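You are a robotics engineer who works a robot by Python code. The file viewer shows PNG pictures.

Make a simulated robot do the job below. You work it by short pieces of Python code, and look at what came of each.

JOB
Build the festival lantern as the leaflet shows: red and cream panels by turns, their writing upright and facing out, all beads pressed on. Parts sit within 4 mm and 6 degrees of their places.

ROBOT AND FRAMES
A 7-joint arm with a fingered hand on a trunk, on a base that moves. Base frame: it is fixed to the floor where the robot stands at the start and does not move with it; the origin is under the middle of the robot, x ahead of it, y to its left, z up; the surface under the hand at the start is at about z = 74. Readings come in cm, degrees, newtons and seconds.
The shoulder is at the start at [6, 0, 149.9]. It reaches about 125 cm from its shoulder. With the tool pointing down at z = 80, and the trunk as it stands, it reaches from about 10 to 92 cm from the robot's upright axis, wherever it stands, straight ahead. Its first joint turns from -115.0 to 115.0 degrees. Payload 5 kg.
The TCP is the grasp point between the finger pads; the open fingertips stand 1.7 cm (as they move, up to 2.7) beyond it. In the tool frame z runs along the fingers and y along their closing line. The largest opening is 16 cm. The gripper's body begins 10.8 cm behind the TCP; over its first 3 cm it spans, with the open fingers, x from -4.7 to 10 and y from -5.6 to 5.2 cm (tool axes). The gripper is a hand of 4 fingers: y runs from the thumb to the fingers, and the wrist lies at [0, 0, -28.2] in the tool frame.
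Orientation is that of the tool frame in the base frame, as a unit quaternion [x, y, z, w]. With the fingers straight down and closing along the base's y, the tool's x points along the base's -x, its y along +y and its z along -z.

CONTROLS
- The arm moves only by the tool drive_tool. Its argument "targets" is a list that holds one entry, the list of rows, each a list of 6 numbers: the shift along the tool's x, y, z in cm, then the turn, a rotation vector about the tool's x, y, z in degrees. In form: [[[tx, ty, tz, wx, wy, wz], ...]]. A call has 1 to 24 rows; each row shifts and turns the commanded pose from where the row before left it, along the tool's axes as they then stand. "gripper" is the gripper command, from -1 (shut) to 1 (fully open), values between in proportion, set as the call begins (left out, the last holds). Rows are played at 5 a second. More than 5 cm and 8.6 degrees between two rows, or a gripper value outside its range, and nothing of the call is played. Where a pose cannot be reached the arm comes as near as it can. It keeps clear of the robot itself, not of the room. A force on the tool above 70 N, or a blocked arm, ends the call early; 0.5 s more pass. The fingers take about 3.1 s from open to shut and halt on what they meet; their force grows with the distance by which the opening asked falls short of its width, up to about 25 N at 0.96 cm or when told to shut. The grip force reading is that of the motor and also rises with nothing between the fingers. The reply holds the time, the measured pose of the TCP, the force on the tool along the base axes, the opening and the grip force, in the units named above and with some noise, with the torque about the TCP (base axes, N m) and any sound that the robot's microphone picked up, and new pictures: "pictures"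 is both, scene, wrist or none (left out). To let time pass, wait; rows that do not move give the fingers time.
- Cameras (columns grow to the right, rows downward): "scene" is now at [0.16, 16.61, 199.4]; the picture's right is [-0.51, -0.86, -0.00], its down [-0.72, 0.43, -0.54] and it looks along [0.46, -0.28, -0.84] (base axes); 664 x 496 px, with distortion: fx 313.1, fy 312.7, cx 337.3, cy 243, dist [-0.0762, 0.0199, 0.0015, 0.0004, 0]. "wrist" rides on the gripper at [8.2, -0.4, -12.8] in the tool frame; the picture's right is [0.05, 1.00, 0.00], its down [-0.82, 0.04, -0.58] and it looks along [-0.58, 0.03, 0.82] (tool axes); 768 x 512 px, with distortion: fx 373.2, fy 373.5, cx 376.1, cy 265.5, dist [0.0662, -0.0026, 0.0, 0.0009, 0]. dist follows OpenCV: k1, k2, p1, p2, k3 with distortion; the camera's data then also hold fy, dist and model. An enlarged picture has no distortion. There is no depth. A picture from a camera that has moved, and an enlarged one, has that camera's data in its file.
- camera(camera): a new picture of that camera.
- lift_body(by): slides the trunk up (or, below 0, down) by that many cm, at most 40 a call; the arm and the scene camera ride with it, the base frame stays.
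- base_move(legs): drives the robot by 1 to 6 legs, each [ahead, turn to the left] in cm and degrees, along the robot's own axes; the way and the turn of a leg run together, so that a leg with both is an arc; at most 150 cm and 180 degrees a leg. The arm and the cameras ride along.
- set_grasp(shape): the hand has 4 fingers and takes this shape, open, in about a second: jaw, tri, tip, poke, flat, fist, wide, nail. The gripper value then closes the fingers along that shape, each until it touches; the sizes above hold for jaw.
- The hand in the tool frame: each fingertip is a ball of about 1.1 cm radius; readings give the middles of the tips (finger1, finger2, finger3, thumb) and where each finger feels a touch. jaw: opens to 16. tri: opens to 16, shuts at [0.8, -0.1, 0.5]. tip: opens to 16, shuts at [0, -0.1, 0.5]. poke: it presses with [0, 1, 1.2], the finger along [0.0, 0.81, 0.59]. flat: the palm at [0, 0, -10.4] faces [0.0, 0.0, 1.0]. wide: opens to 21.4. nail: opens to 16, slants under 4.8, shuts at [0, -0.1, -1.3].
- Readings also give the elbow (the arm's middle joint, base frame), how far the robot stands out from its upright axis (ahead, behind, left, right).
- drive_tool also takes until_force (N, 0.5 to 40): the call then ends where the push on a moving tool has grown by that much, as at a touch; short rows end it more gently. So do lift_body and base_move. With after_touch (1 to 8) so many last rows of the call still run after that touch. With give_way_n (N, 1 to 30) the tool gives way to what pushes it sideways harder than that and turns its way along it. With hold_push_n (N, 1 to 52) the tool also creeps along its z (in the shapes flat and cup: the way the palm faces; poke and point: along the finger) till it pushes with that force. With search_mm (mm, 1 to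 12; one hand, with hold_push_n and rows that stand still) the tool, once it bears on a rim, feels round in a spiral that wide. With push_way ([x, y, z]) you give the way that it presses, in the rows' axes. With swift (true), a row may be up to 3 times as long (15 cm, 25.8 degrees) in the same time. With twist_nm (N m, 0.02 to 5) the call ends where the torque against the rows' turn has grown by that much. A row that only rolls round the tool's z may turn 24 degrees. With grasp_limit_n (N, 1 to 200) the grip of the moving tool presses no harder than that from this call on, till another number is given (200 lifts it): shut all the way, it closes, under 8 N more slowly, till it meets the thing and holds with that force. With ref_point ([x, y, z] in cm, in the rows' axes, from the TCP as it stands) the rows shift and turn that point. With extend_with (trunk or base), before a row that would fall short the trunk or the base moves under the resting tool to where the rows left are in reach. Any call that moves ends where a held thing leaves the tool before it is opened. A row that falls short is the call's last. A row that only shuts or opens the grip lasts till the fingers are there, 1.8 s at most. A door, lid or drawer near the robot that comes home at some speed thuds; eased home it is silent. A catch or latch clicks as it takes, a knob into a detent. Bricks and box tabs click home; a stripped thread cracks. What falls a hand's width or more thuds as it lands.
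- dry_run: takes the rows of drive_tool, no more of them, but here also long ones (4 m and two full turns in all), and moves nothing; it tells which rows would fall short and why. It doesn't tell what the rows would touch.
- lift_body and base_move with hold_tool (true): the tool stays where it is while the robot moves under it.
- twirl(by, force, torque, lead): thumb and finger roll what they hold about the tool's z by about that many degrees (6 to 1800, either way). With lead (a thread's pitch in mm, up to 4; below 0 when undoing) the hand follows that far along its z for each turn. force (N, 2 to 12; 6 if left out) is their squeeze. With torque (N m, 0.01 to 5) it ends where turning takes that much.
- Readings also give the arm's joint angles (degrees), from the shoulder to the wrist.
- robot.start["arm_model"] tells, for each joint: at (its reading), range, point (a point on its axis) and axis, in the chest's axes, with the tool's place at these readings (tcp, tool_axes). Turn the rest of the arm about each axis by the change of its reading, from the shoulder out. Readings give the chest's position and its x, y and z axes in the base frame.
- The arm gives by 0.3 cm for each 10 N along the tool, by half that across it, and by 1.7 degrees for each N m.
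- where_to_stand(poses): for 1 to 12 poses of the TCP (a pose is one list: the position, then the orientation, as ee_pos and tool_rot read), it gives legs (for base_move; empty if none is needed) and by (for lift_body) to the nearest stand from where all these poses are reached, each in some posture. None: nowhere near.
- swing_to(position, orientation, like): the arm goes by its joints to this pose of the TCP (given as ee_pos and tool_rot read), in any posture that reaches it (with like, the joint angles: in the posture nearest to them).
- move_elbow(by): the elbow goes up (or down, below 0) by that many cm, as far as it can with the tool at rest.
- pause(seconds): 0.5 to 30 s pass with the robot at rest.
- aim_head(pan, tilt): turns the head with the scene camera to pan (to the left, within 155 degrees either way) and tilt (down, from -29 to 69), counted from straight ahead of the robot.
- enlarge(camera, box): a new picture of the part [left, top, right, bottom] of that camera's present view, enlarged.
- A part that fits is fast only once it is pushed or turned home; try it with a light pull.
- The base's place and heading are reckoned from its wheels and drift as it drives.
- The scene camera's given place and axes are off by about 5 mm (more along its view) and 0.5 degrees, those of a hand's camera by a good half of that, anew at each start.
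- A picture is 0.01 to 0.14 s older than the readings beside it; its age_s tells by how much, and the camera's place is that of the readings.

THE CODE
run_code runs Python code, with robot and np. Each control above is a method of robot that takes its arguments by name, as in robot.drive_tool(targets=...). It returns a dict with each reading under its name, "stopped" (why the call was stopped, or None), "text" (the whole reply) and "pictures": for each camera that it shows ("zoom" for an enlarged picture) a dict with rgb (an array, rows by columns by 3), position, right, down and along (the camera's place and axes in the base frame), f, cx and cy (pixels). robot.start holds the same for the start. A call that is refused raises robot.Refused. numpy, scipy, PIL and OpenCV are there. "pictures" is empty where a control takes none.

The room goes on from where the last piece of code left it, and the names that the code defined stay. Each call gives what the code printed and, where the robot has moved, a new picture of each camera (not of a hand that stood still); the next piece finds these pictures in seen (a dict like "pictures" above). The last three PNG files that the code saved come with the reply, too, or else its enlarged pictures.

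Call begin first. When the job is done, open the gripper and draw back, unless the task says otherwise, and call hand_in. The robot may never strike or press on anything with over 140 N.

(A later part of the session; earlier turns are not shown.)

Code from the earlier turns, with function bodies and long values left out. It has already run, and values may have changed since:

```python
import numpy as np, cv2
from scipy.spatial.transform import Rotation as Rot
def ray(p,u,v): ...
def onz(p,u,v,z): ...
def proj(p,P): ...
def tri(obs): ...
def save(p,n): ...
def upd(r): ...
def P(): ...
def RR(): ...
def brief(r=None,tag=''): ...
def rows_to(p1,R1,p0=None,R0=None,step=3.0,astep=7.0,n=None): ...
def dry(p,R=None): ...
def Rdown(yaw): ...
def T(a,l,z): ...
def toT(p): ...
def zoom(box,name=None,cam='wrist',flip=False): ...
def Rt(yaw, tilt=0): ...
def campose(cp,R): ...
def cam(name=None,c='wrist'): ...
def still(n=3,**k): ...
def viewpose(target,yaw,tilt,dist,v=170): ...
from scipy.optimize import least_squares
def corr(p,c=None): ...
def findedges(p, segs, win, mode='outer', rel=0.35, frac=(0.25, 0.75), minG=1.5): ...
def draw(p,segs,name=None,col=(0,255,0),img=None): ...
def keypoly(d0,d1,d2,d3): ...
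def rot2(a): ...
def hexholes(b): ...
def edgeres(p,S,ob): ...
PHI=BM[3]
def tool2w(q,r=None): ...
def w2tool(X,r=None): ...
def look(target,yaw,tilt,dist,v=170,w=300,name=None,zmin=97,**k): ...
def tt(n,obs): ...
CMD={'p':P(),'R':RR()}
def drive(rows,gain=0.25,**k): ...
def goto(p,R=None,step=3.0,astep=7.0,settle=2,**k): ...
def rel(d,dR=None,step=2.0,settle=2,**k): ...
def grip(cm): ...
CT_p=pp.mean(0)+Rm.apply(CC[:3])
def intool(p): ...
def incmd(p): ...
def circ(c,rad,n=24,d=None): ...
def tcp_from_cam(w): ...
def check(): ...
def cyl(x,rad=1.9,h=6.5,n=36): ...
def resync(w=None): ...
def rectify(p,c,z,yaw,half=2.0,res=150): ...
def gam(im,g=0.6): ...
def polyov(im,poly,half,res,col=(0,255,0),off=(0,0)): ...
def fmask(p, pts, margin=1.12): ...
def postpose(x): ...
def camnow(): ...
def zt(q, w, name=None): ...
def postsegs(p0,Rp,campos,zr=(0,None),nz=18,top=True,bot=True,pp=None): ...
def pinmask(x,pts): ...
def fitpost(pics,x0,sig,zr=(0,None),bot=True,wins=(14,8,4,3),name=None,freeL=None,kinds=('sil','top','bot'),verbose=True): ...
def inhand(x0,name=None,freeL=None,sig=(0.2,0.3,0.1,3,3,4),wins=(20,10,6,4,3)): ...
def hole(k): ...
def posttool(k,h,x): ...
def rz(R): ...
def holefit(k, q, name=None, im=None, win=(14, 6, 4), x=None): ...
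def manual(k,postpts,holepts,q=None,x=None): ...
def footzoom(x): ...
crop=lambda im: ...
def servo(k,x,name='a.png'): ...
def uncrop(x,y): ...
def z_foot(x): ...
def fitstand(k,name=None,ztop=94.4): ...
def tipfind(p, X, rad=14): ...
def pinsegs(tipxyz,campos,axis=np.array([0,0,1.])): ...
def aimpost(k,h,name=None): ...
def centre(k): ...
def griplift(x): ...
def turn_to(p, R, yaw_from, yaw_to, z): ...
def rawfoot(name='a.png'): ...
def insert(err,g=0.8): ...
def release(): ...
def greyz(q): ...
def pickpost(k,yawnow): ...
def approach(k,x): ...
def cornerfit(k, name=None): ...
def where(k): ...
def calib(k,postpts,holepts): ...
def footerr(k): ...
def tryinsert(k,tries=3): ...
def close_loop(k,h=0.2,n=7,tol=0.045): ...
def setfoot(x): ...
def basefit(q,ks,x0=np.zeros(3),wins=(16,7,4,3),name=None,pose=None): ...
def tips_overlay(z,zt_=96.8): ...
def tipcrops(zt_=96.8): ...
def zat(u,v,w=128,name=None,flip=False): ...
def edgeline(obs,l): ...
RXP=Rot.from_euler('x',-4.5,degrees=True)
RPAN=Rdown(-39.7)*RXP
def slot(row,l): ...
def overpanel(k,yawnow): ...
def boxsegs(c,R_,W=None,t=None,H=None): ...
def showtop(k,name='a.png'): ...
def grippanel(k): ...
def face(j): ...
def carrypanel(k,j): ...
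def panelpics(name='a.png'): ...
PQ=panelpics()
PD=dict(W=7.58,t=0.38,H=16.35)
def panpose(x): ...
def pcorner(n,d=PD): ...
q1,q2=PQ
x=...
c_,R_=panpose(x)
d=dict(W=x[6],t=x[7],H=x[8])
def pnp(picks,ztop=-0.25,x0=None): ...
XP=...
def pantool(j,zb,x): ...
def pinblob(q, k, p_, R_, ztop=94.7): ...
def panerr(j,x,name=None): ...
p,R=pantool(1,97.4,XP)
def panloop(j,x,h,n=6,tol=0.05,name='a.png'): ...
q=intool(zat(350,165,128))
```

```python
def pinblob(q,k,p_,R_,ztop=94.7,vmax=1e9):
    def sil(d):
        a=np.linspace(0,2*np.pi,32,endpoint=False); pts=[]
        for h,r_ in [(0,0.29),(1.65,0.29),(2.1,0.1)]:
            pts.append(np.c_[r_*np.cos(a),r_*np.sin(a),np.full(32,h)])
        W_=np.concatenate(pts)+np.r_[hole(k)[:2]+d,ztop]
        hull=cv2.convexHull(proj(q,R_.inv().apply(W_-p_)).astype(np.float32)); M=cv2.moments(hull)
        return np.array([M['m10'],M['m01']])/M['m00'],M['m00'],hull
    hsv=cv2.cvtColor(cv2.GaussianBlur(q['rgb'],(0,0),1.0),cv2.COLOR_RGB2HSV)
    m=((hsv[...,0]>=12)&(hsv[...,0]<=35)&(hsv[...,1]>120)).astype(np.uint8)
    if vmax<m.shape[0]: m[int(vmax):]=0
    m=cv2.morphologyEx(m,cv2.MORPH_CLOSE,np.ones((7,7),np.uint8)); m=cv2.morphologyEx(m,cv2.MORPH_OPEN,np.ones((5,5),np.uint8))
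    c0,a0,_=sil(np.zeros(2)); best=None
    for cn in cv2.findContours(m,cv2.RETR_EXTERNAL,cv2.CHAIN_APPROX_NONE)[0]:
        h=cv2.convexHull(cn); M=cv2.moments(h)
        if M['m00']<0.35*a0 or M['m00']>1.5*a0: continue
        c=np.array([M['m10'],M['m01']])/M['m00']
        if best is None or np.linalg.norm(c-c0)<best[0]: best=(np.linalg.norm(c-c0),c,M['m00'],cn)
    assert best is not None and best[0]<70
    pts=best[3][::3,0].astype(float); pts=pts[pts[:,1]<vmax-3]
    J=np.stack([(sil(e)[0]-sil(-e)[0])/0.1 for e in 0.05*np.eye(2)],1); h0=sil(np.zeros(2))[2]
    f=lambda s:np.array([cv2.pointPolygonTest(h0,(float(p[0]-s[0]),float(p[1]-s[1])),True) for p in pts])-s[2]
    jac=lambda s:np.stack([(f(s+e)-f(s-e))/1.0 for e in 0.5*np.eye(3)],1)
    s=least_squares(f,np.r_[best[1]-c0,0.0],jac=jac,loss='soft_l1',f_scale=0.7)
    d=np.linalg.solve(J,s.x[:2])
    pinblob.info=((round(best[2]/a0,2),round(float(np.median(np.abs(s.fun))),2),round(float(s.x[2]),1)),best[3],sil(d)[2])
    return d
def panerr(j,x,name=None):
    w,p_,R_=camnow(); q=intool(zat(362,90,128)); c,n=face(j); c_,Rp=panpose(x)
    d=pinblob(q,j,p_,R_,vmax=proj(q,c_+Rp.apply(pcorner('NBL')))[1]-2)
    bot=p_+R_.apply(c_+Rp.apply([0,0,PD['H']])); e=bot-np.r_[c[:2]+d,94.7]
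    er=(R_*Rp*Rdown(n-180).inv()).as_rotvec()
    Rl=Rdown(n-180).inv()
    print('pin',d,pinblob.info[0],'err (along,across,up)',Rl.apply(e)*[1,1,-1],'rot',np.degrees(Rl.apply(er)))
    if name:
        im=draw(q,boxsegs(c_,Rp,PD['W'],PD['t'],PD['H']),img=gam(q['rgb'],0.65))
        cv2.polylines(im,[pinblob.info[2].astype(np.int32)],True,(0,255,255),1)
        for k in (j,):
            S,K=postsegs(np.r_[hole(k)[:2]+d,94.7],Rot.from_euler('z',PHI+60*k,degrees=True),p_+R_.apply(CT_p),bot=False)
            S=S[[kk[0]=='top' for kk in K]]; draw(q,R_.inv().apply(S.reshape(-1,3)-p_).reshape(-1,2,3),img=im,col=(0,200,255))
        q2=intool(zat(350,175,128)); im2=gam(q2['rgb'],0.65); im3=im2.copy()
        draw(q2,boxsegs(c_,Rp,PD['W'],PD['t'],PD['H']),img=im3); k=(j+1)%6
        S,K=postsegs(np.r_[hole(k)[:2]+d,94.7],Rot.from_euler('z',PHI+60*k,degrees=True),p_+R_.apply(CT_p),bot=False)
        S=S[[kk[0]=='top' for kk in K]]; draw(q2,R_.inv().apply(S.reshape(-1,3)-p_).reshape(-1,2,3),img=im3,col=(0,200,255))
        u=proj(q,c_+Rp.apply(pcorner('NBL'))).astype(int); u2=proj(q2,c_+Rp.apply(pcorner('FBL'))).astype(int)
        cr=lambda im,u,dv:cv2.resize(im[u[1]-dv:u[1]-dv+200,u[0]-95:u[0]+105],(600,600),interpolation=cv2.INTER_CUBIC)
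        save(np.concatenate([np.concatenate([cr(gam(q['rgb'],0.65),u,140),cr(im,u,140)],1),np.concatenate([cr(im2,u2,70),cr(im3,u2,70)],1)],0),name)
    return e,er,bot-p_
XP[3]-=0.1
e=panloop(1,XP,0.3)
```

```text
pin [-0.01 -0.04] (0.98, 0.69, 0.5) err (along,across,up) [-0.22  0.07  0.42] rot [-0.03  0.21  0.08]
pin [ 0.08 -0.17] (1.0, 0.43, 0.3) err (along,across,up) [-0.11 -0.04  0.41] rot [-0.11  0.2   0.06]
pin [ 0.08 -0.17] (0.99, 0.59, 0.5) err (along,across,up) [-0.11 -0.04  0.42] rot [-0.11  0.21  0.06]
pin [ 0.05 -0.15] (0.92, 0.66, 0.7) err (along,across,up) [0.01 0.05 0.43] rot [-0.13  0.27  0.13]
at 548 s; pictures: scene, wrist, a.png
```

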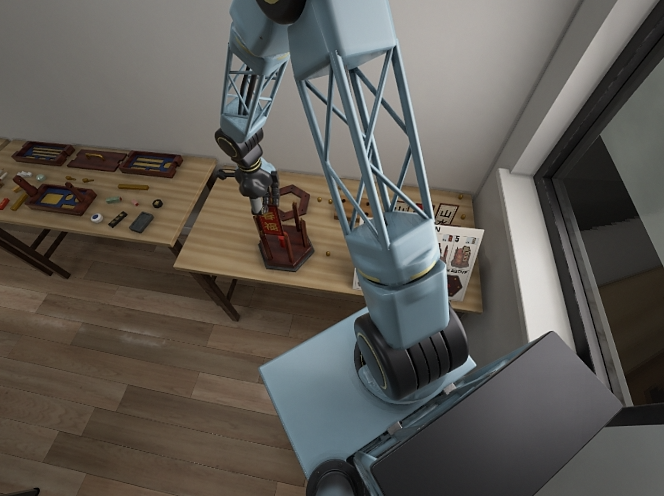

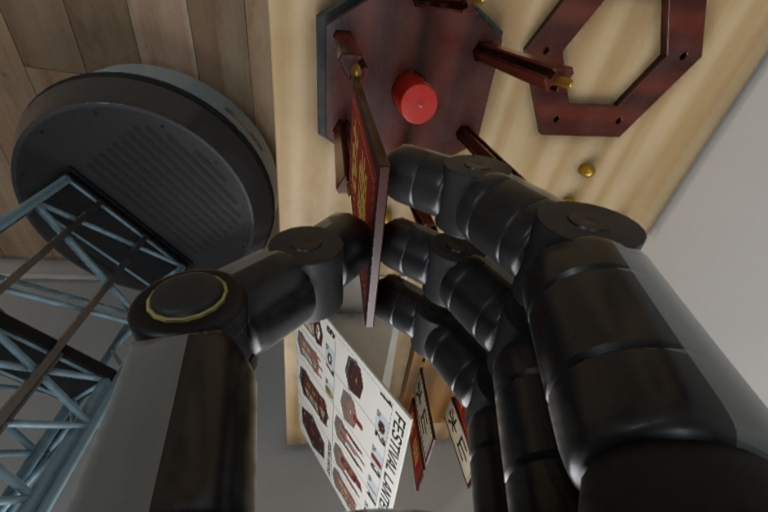

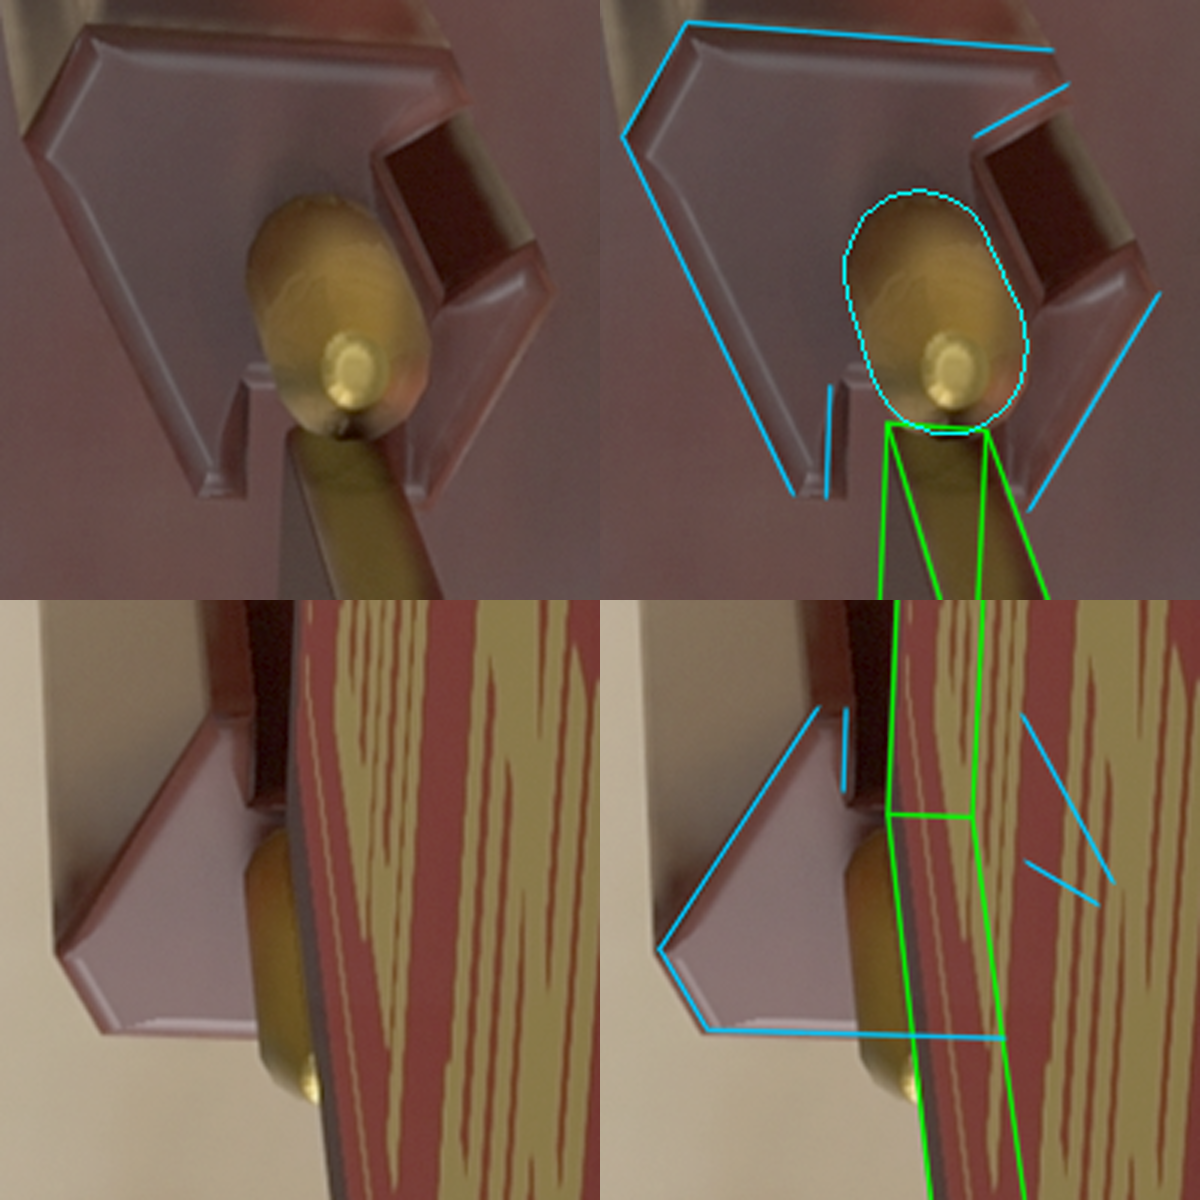

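```python
def zbot(x):
    w,p_,R_=camnow(); c_,Rp=panpose(x); return (p_+R_.apply(c_+Rp.apply([0,0,PD['H']])))[2]
r=rel([-0.6*e[0],-0.6*e[1],0],settle=2)
r=rel([0,0,-1.6],step=0.1,settle=3,until_force=2.5); check(); print(zbot(XP),r.get('mean force'))
q=intool(zat(362,110,200)); save(gam(q['rgb'],0.6),'a.png')
```

```text
cmd [ 47.4   43.61 109.8 ] read [ 47.41  43.7  109.82] cam [ 47.43  43.56 109.79] rot err cam [ 0.09 -0.05 -0.13] F [-0.1, 1.1, -0.5] gap 0.08 14.9
93.61423217922591 [0.09, 0.04, 0.05]
at 553 s; pictures: scene, wrist, a.png
```

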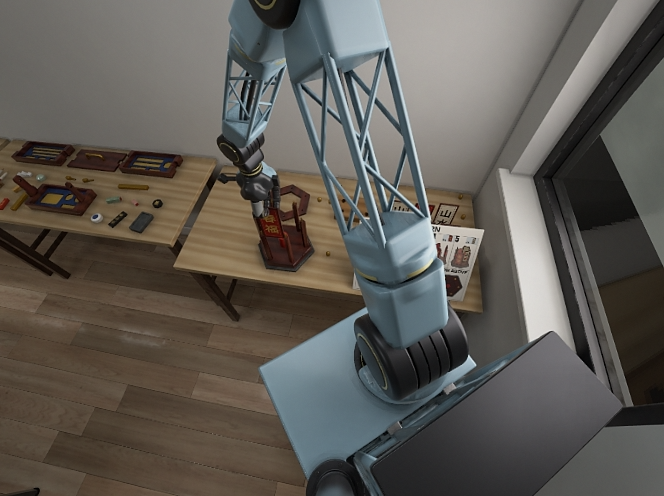

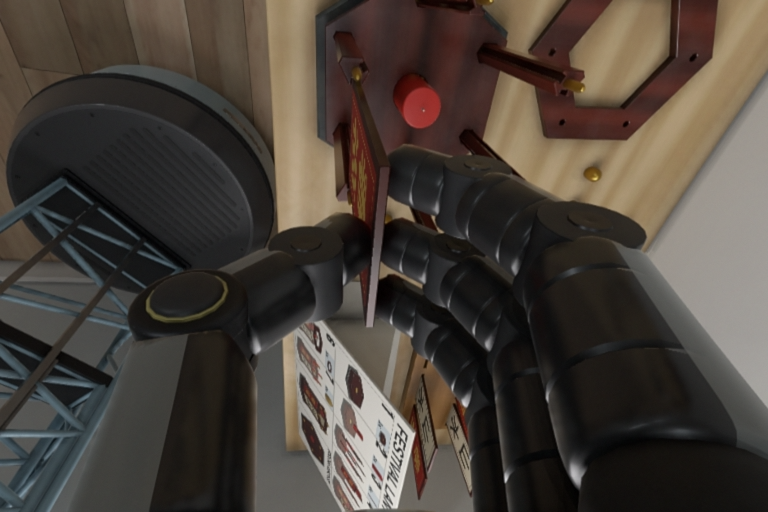

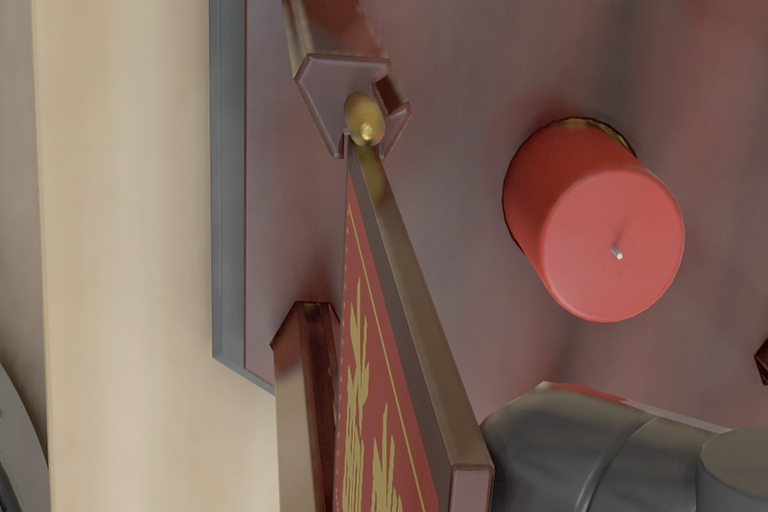

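```python
def slide(z=96.15):
    for zz in [105,100,z]:
        r=goto([*CMD['p'][:2],zz],step=0.3,settle=3,until_force=4,gain=0); print(round(P()[2],2),r.get('mean force'),r.get('touch'))
        if r['stopped']: return False
    return True
ok=slide(); check(); print(zbot(XP)); cam('a.png')
```

```text
104.97 [0.03, 0.14, -0.44] [[2.95, 0.14, 0.52], [0.06, -0.1, 0.58], [-3.03, -0.05, 0.7], [-0.01, -0.4, 0.52]]
99.93 [-0.18, 0.04, 0.1] [[3.15, 0.02, 0.53], [0.02, -0.11, 0.54], [-2.97, -0.07, 0.6], [-0.02, -0.41, 0.5]]
96.22 [-0.08, -0.14, -0.15] [[3.12, 0.07, 0.54], [0.0, 0.05, 0.53], [-3.04, -0.03, 0.66], [-0.03, -0.38, 0.46]]
cmd [47.4  43.61 96.15] read [47.55 43.53 96.22] cam [47.49 43.6  96.07] rot err cam [ 0.01 -0.04 -0.07] F [0.3, 0.3, 0.3] gap 0.08 15.0
79.89575005298414
at 564 s; pictures: scene, wrist, a.png
```

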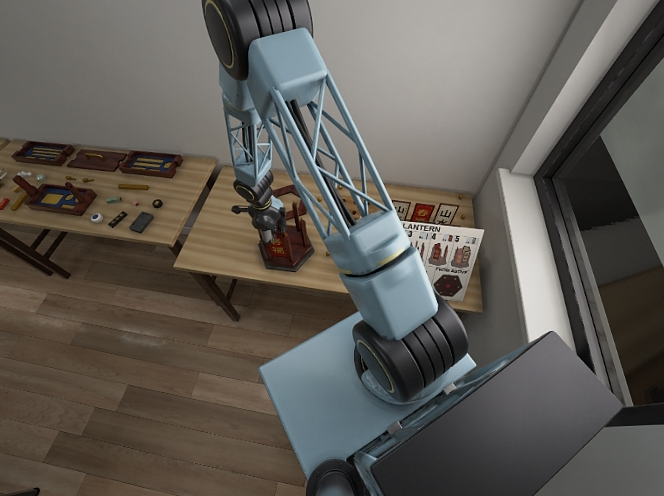

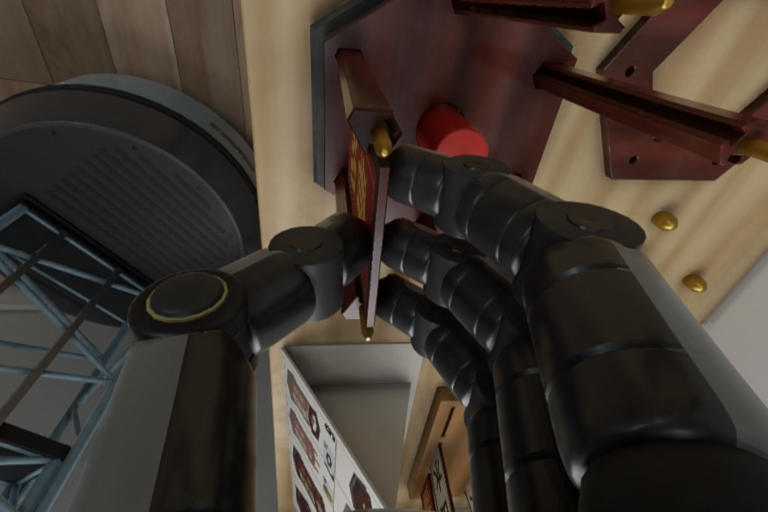

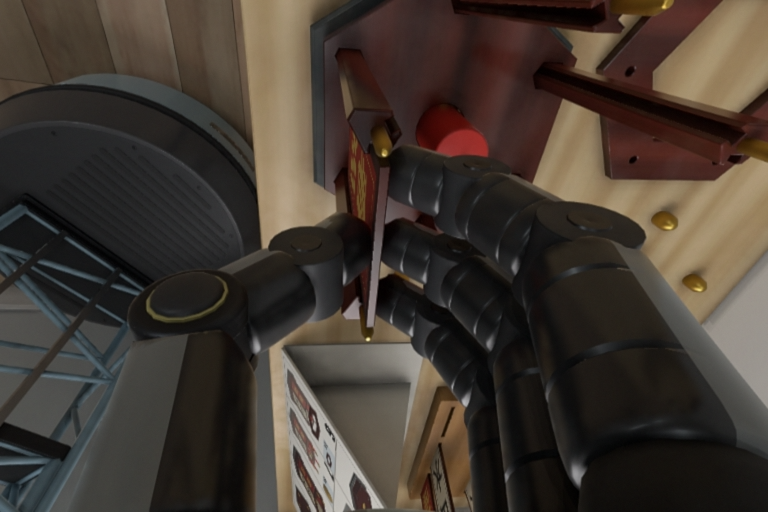

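```python
def letgo(j,name='a.png'):
    r=still(1,gripper=grip(1.2)); r=still(3); r=still(1,gripper=grip(3.0)); still(2)
    r=rel([0,0,6],step=1,until_force=3,settle=3); assert not r['stopped']
    c,n=face(j); w=corr(cam()); u=proj(w,np.r_[c[:2],93]); z=corr(zat(u[0],u[1],260))
    im=draw(z,boxsegs(np.r_[c[:2],78.14+PD['H']],Rdown(n-180),PD['W'],PD['t'],PD['H'])[0::3],img=gam(z['rgb'],0.7))
    save(np.concatenate([gam(z['rgb'],0.7)[:,134:634],im[:,134:634]],1),name)
letgo(1)
```

```text
at 571 s; pictures: scene, wrist, a.png
```

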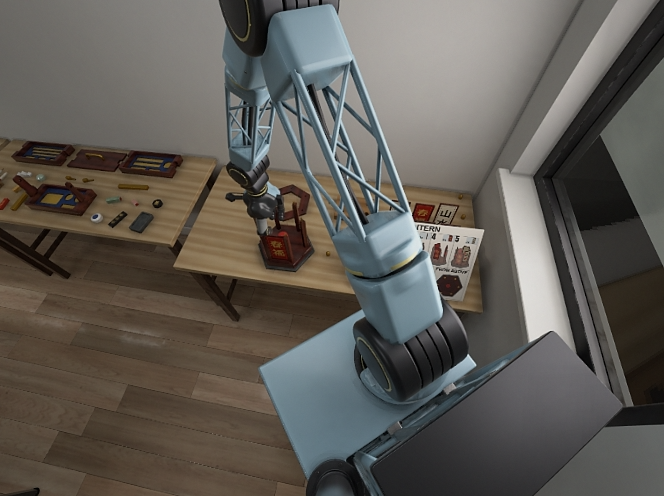

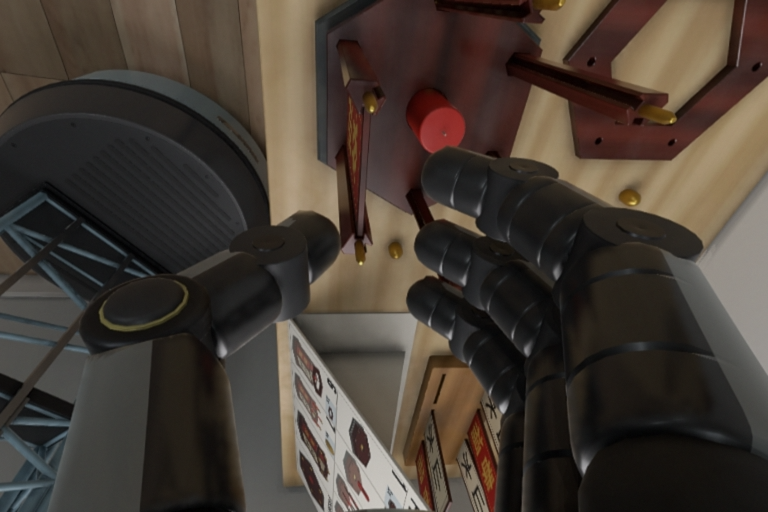

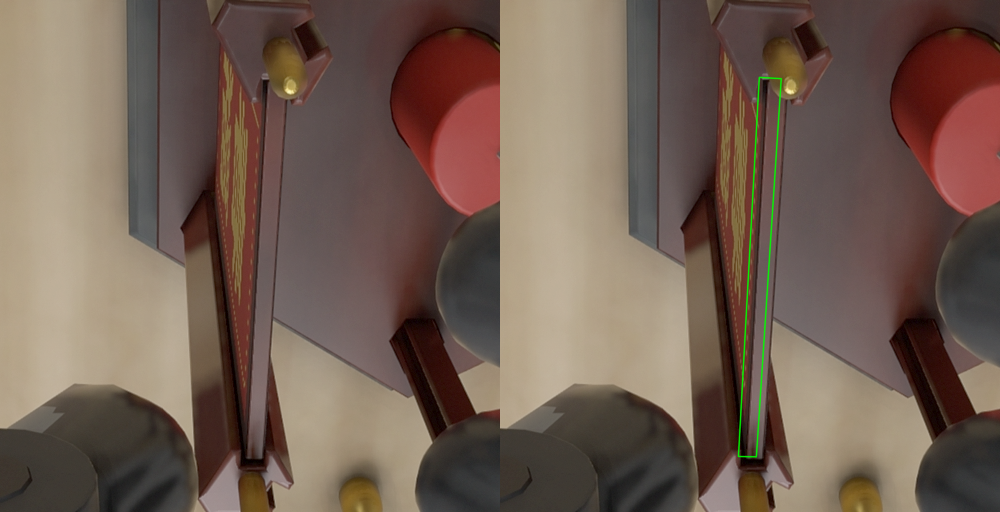

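```python
goto([*CMD['p'][:2],108],settle=0); goto(T(68,27,108),RPAN,settle=0)
overpanel('FR',-39.7); Zq=showtop('FR')
```

```text
cmd [ 64.74 -19.45  93.66] read [ 64.81 -19.55  93.85] cam [ 64.65 -19.39  93.85] rot err cam [-0.03  0.05 -0.1 ] F [0.2, 0.1, -0.7] gap 3.12 0.0
[72.0, 52.7, 14.6, 107.5, -31.3, 19.2, 5.8] [ 40.55 -18.33 162.75]
at 597 s; pictures: scene, wrist, a.png
```

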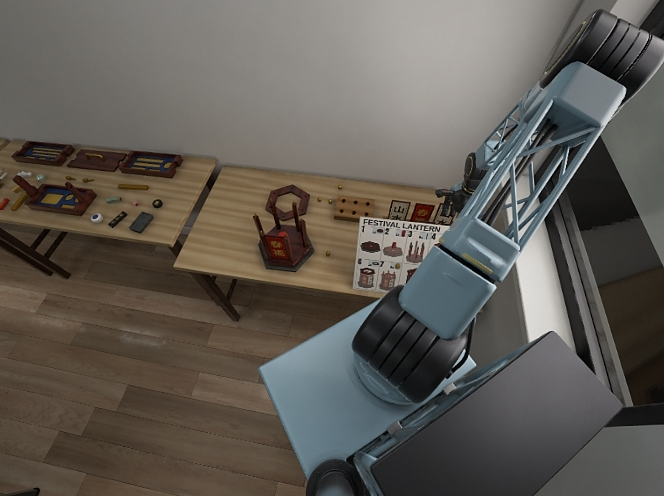

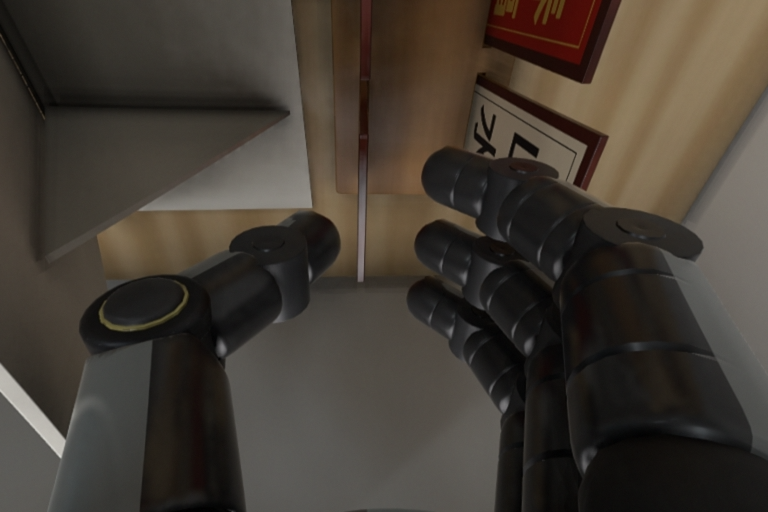

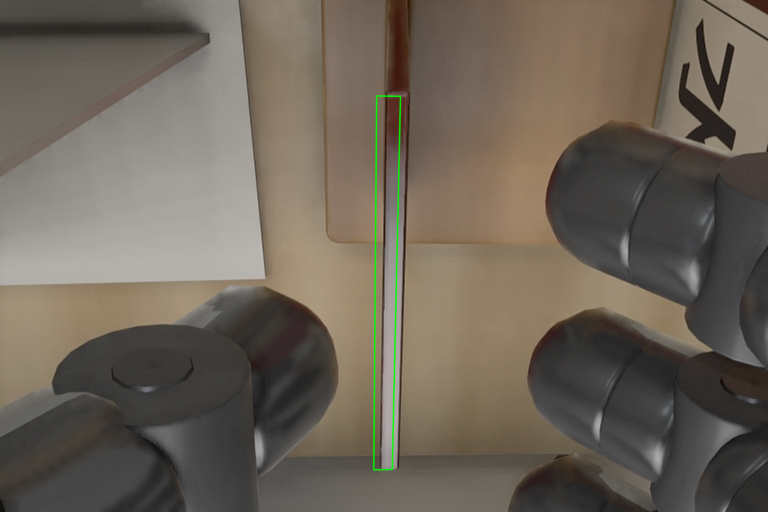

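```python
def liftpanel():
    r=rel([0,0,3.0],step=0.3,until_force=5,settle=2); assert not r['stopped']
    t=r.get('touch'); print(t); assert t[1] is not None and t[3] is not None
grippanel('FR'); liftpanel(); carrypanel('FR',3); PQ=panelpics()
```

```text
corr [ 0.16  0.09 -0.11]
[[2.94, 0.84, 0.61], [-0.01, 0.83, 0.49], [-3.06, 0.77, 0.65], [0.04, -1.44, 0.4]] [[2.98, -0.08, 0.55], [-0.08, -0.09, 0.56], [-3.0, -0.07, 0.63], [-0.04, -0.53, 0.37]] [-0.05, -0.15, -0.3] 0.05 14.7
cmd [ 64.97 -19.34  90.5 ] read [ 65.09 -19.33  90.58] cam [ 64.87 -19.51  90.54] rot err cam [-0.08 -0.02 -0.11] F [-0.2, -0.9, -0.4] gap 0.05 14.7
[[3.01, -0.17, 0.56], [-0.05, -0.12, 0.53], [-2.97, -0.07, 0.61], [-0.02, -0.5, 0.55]]
[50.4, 46.5, 58.6, 107.6, -44.7, 52.6, -53.4] [[2.94, 0.84, 0.61], [-0.06, 0.85, 0.41], [-2.98, 0.87, 0.61], [0.02, -1.42, 0.41]] [[2.98, -0.09, 0.54], [-0.05, -0.1, 0.29], [-2.98, -0.1, 0.6], [-0.03, -0.49, 0.46]]
at 619 s; pictures: scene, wrist, a.png
```

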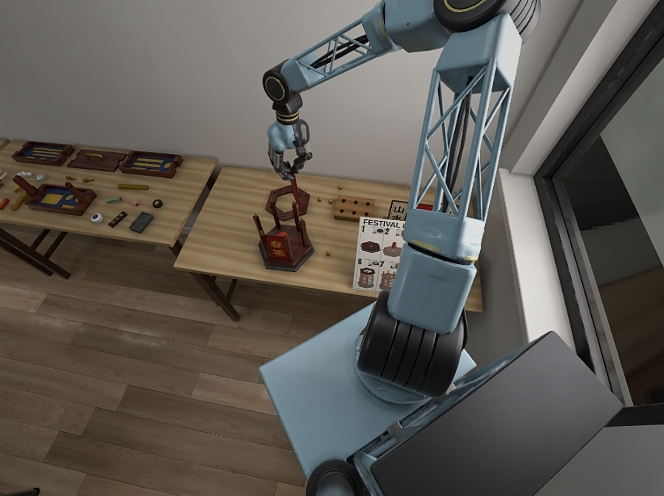

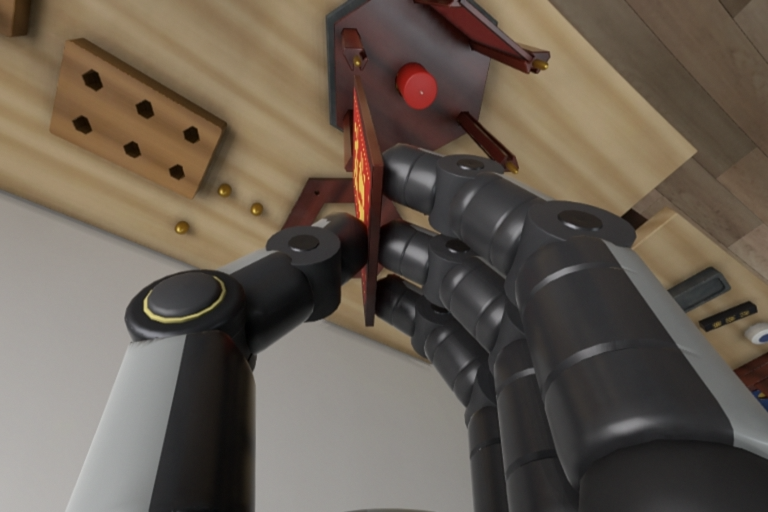

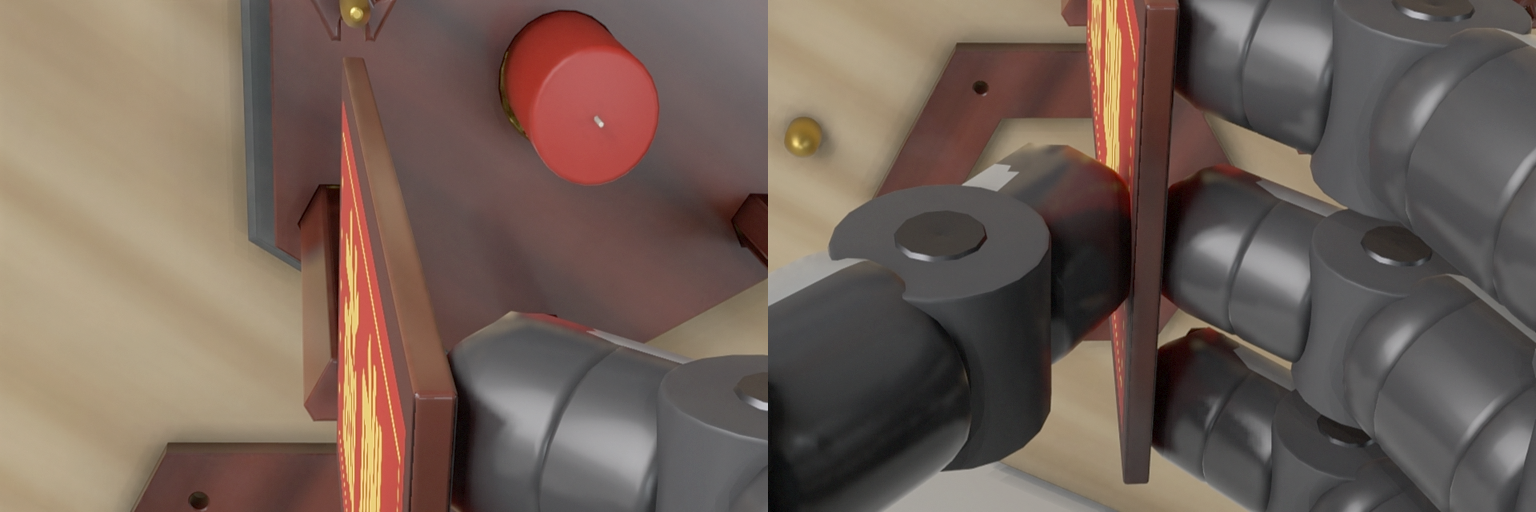

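```python
def alignpanel(j,picks,ztop):
    q1,q2=PQ; names=['NBL','NBR','FBL','NTL','NTR','FTL','FTR']
    x=pnp([(n,q1 if i<5 else q2,uv) for i,(n,uv) in enumerate(zip(names,picks)) if uv is not None],ztop)
    p,R=pantool(j,97.5,x); r=goto(p,R,step=0.8,astep=1.5,settle=4,until_force=3); assert not r['stopped']
    e,er,lev=panerr(j,x)
    if np.abs(np.degrees(er)).max()>0.3:
        dR=Rot.from_rotvec(-er); rel(lev-dR.apply(lev),dR=dR,settle=3)
    panloop(j,x,2.7,tol=0.08,name=None); e=panloop(j,x,0.3)
    return x,e
XP,e=alignpanel(3,[(343,57),(363,58),(336,450),(413,392),(456,393),(355,483),(380,484)],-0.36)
```

```text
[ 0.01 -0.18 -0.4   0.31  0.19  0.46] maxres 3.8
pin [0.13 0.06] (0.99, 0.41, 0.4) err (along,across,up) [0.14 0.17 2.76] rot [-0.1  -0.15  0.11]
pin [0.12 0.06] (0.99, 0.39, 0.4) err (along,across,up) [0.14 0.17 2.76] rot [-0.1  -0.15  0.11]
pin [ 0.08 -0.  ] (0.98, 0.5, 0.4) err (along,across,up) [ 0.05 -0.03  2.75] rot [-0.09 -0.13  0.13]
pin [0.08 0.  ] (0.99, 0.49, 0.4) err (along,across,up) [ 0.05 -0.03  2.75] rot [-0.09 -0.13  0.13]
pin [0.03 0.  ] (0.91, 0.55, 0.8) err (along,across,up) [-0.02 -0.09  0.27] rot [-0.07 -0.11  0.24]
pin [0.01 0.04] (0.82, 0.45, 0.5) err (along,across,up) [ 0.07 -0.06  0.23] rot [ 0.01 -0.12  0.19]
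pin [ 0.08 -0.03] (0.89, 0.74, 1.0) err (along,across,up) [0.02 0.03 0.32] rot [ 0.02 -0.14  0.18]
at 626 s; pictures: scene, wrist, a.png
```

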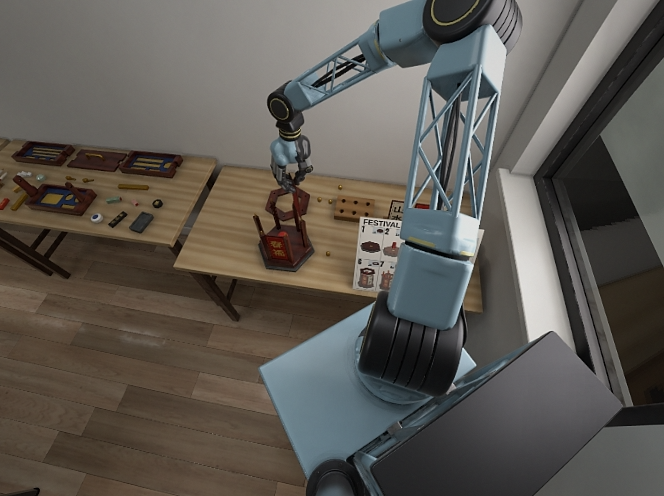

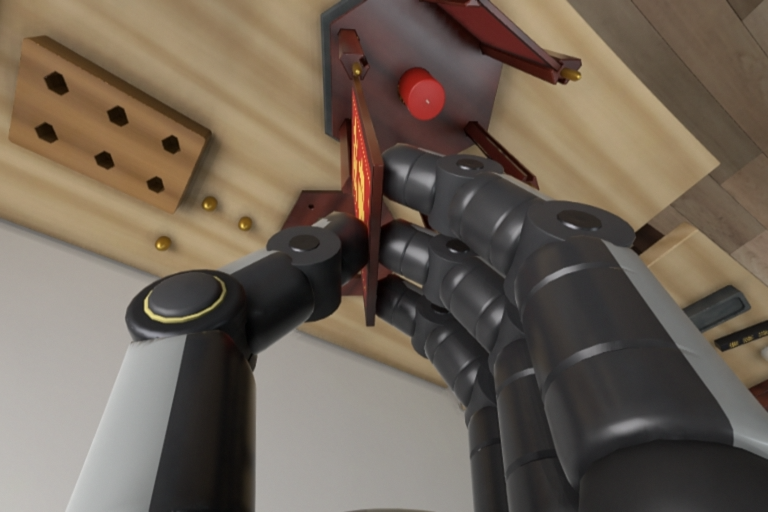

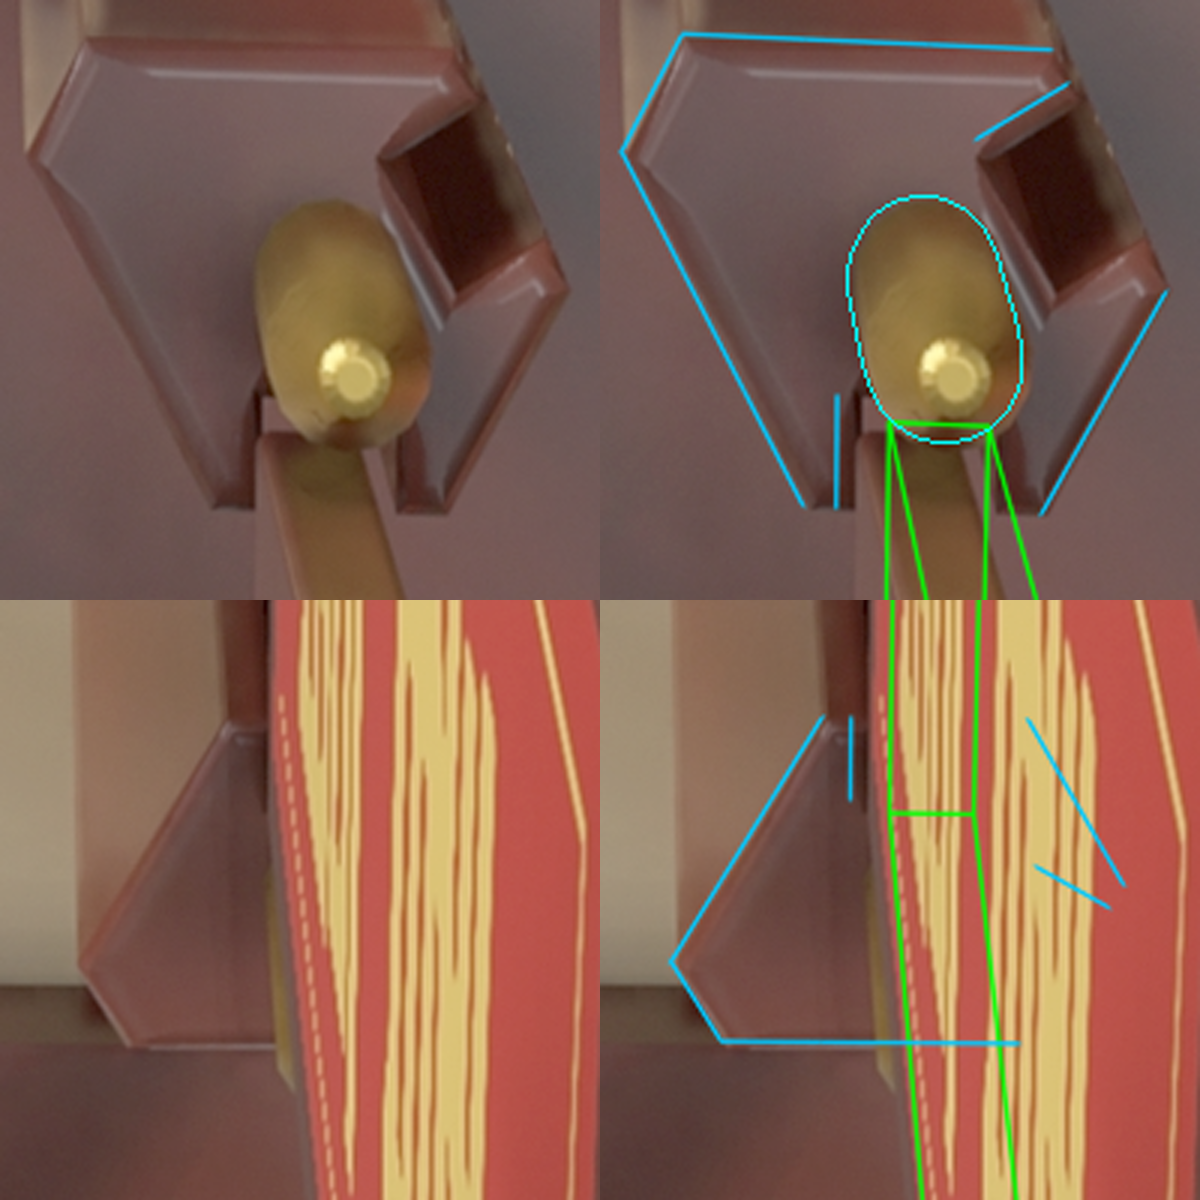

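```python
def nudge(x,dnear,dfar,dv=0):
    # actual minus model, in pixels of the check picture (240 px/cm), to the right / downward
    x=x.copy(); m=(dnear+dfar)/2/240
    x[3]-=np.degrees(m/PD['H']); x[5]+=np.degrees((dnear-dfar)/240/PD['W']); x[4]-=np.degrees(dv/240/PD['H']); return x
XP=nudge(XP,-34,-26,5); e=panloop(3,XP,0.3)
```

```text
pin [ 0.08 -0.03] (0.9, 0.85, 1.0) err (along,across,up) [-0.01 -0.09  0.32] rot [ 0.46 -0.23 -0.06]
pin [ 0.08 -0.03] (0.92, 0.53, 0.7) err (along,across,up) [-0.   -0.09  0.33] rot [ 0.45 -0.23 -0.07]
pin [ 0.08 -0.03] (0.92, 0.49, 0.6) err (along,across,up) [-0.   -0.1   0.33] rot [ 0.45 -0.23 -0.07]
pin [ 0.08 -0.03] (0.92, 0.53, 0.5) err (along,across,up) [ 0.   -0.1   0.33] rot [ 0.45 -0.23 -0.07]
pin [ 0.04 -0.01] (0.89, 0.69, 1.0) err (along,across,up) [0.   0.05 0.27] rot [ 0.48 -0.19 -0.16]
at 630 s; pictures: scene, wrist, a.png
```

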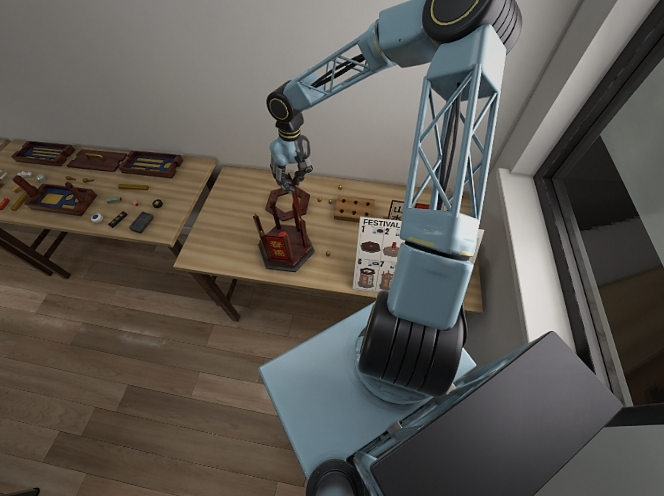

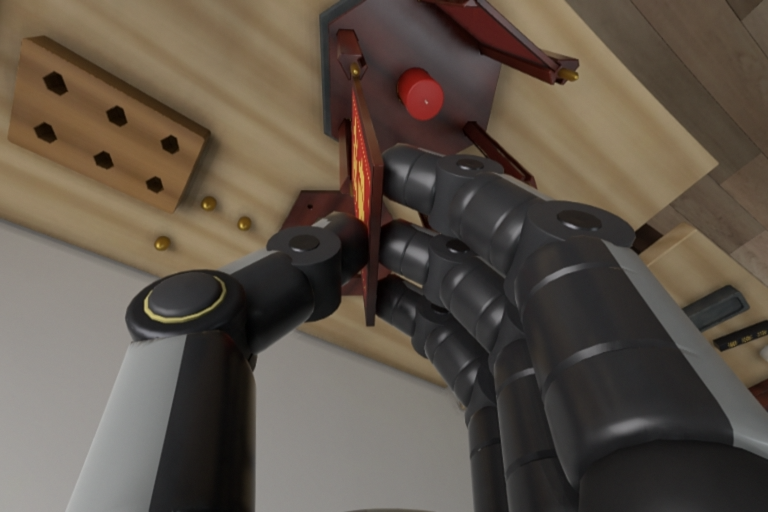

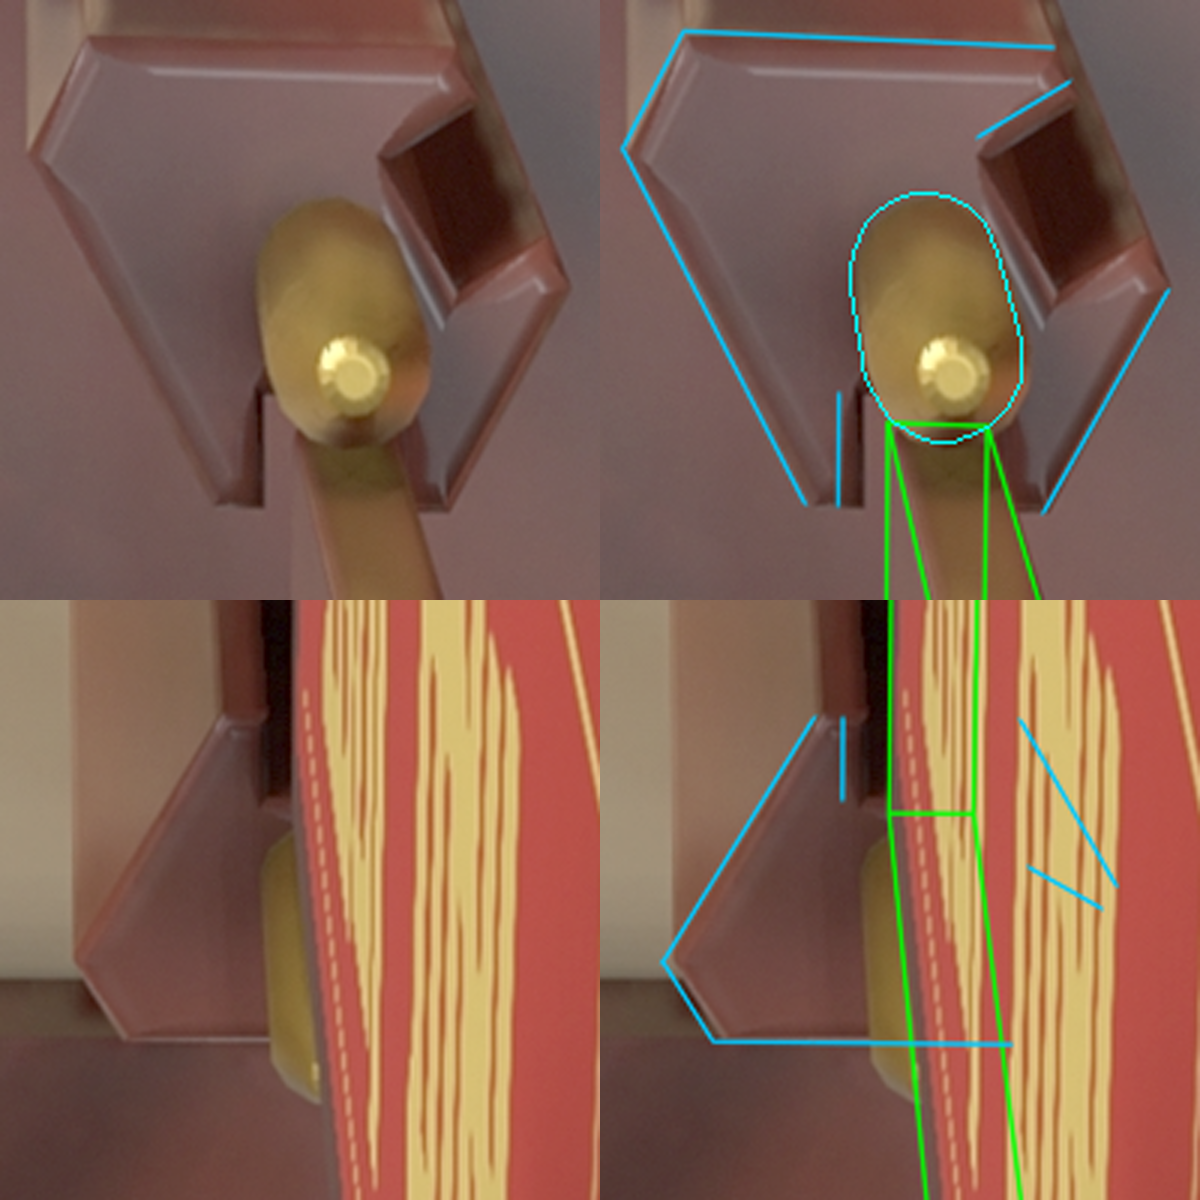

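```python
def feed(j,x):
    r=rel([0,0,-1.6],step=0.1,settle=3,until_force=2.5); zb=zbot(x); print('bottom',zb,r.get('mean force'))
    q=intool(zat(362,125,200)); save(gam(q['rgb'],0.6),'b.png')
    return not r['stopped']
if feed(3,XP):
    if slide(): letgo(3)
```

```text
bottom 93.61902154834617 [-0.24, 0.26, -0.02]
105.17 [0.14, 0.14, -0.19] [[2.99, -0.14, 0.59], [-0.03, 0.04, 0.41], [-2.96, -0.03, 0.67], [0.02, -0.35, 0.46]]
100.23 [-0.22, 0.24, -0.07] [[3.06, -0.17, 0.6], [0.04, -0.03, 0.41], [-2.92, -0.04, 0.65], [-0.11, -0.38, 0.56]]
96.16 [0.43, -0.31, -0.5] [[2.98, -0.14, 0.58], [-0.01, 0.05, 0.31], [-2.99, -0.02, 0.66], [0.02, -0.45, 0.49]]
at 653 s; pictures: scene, wrist, b.png, a.png
```

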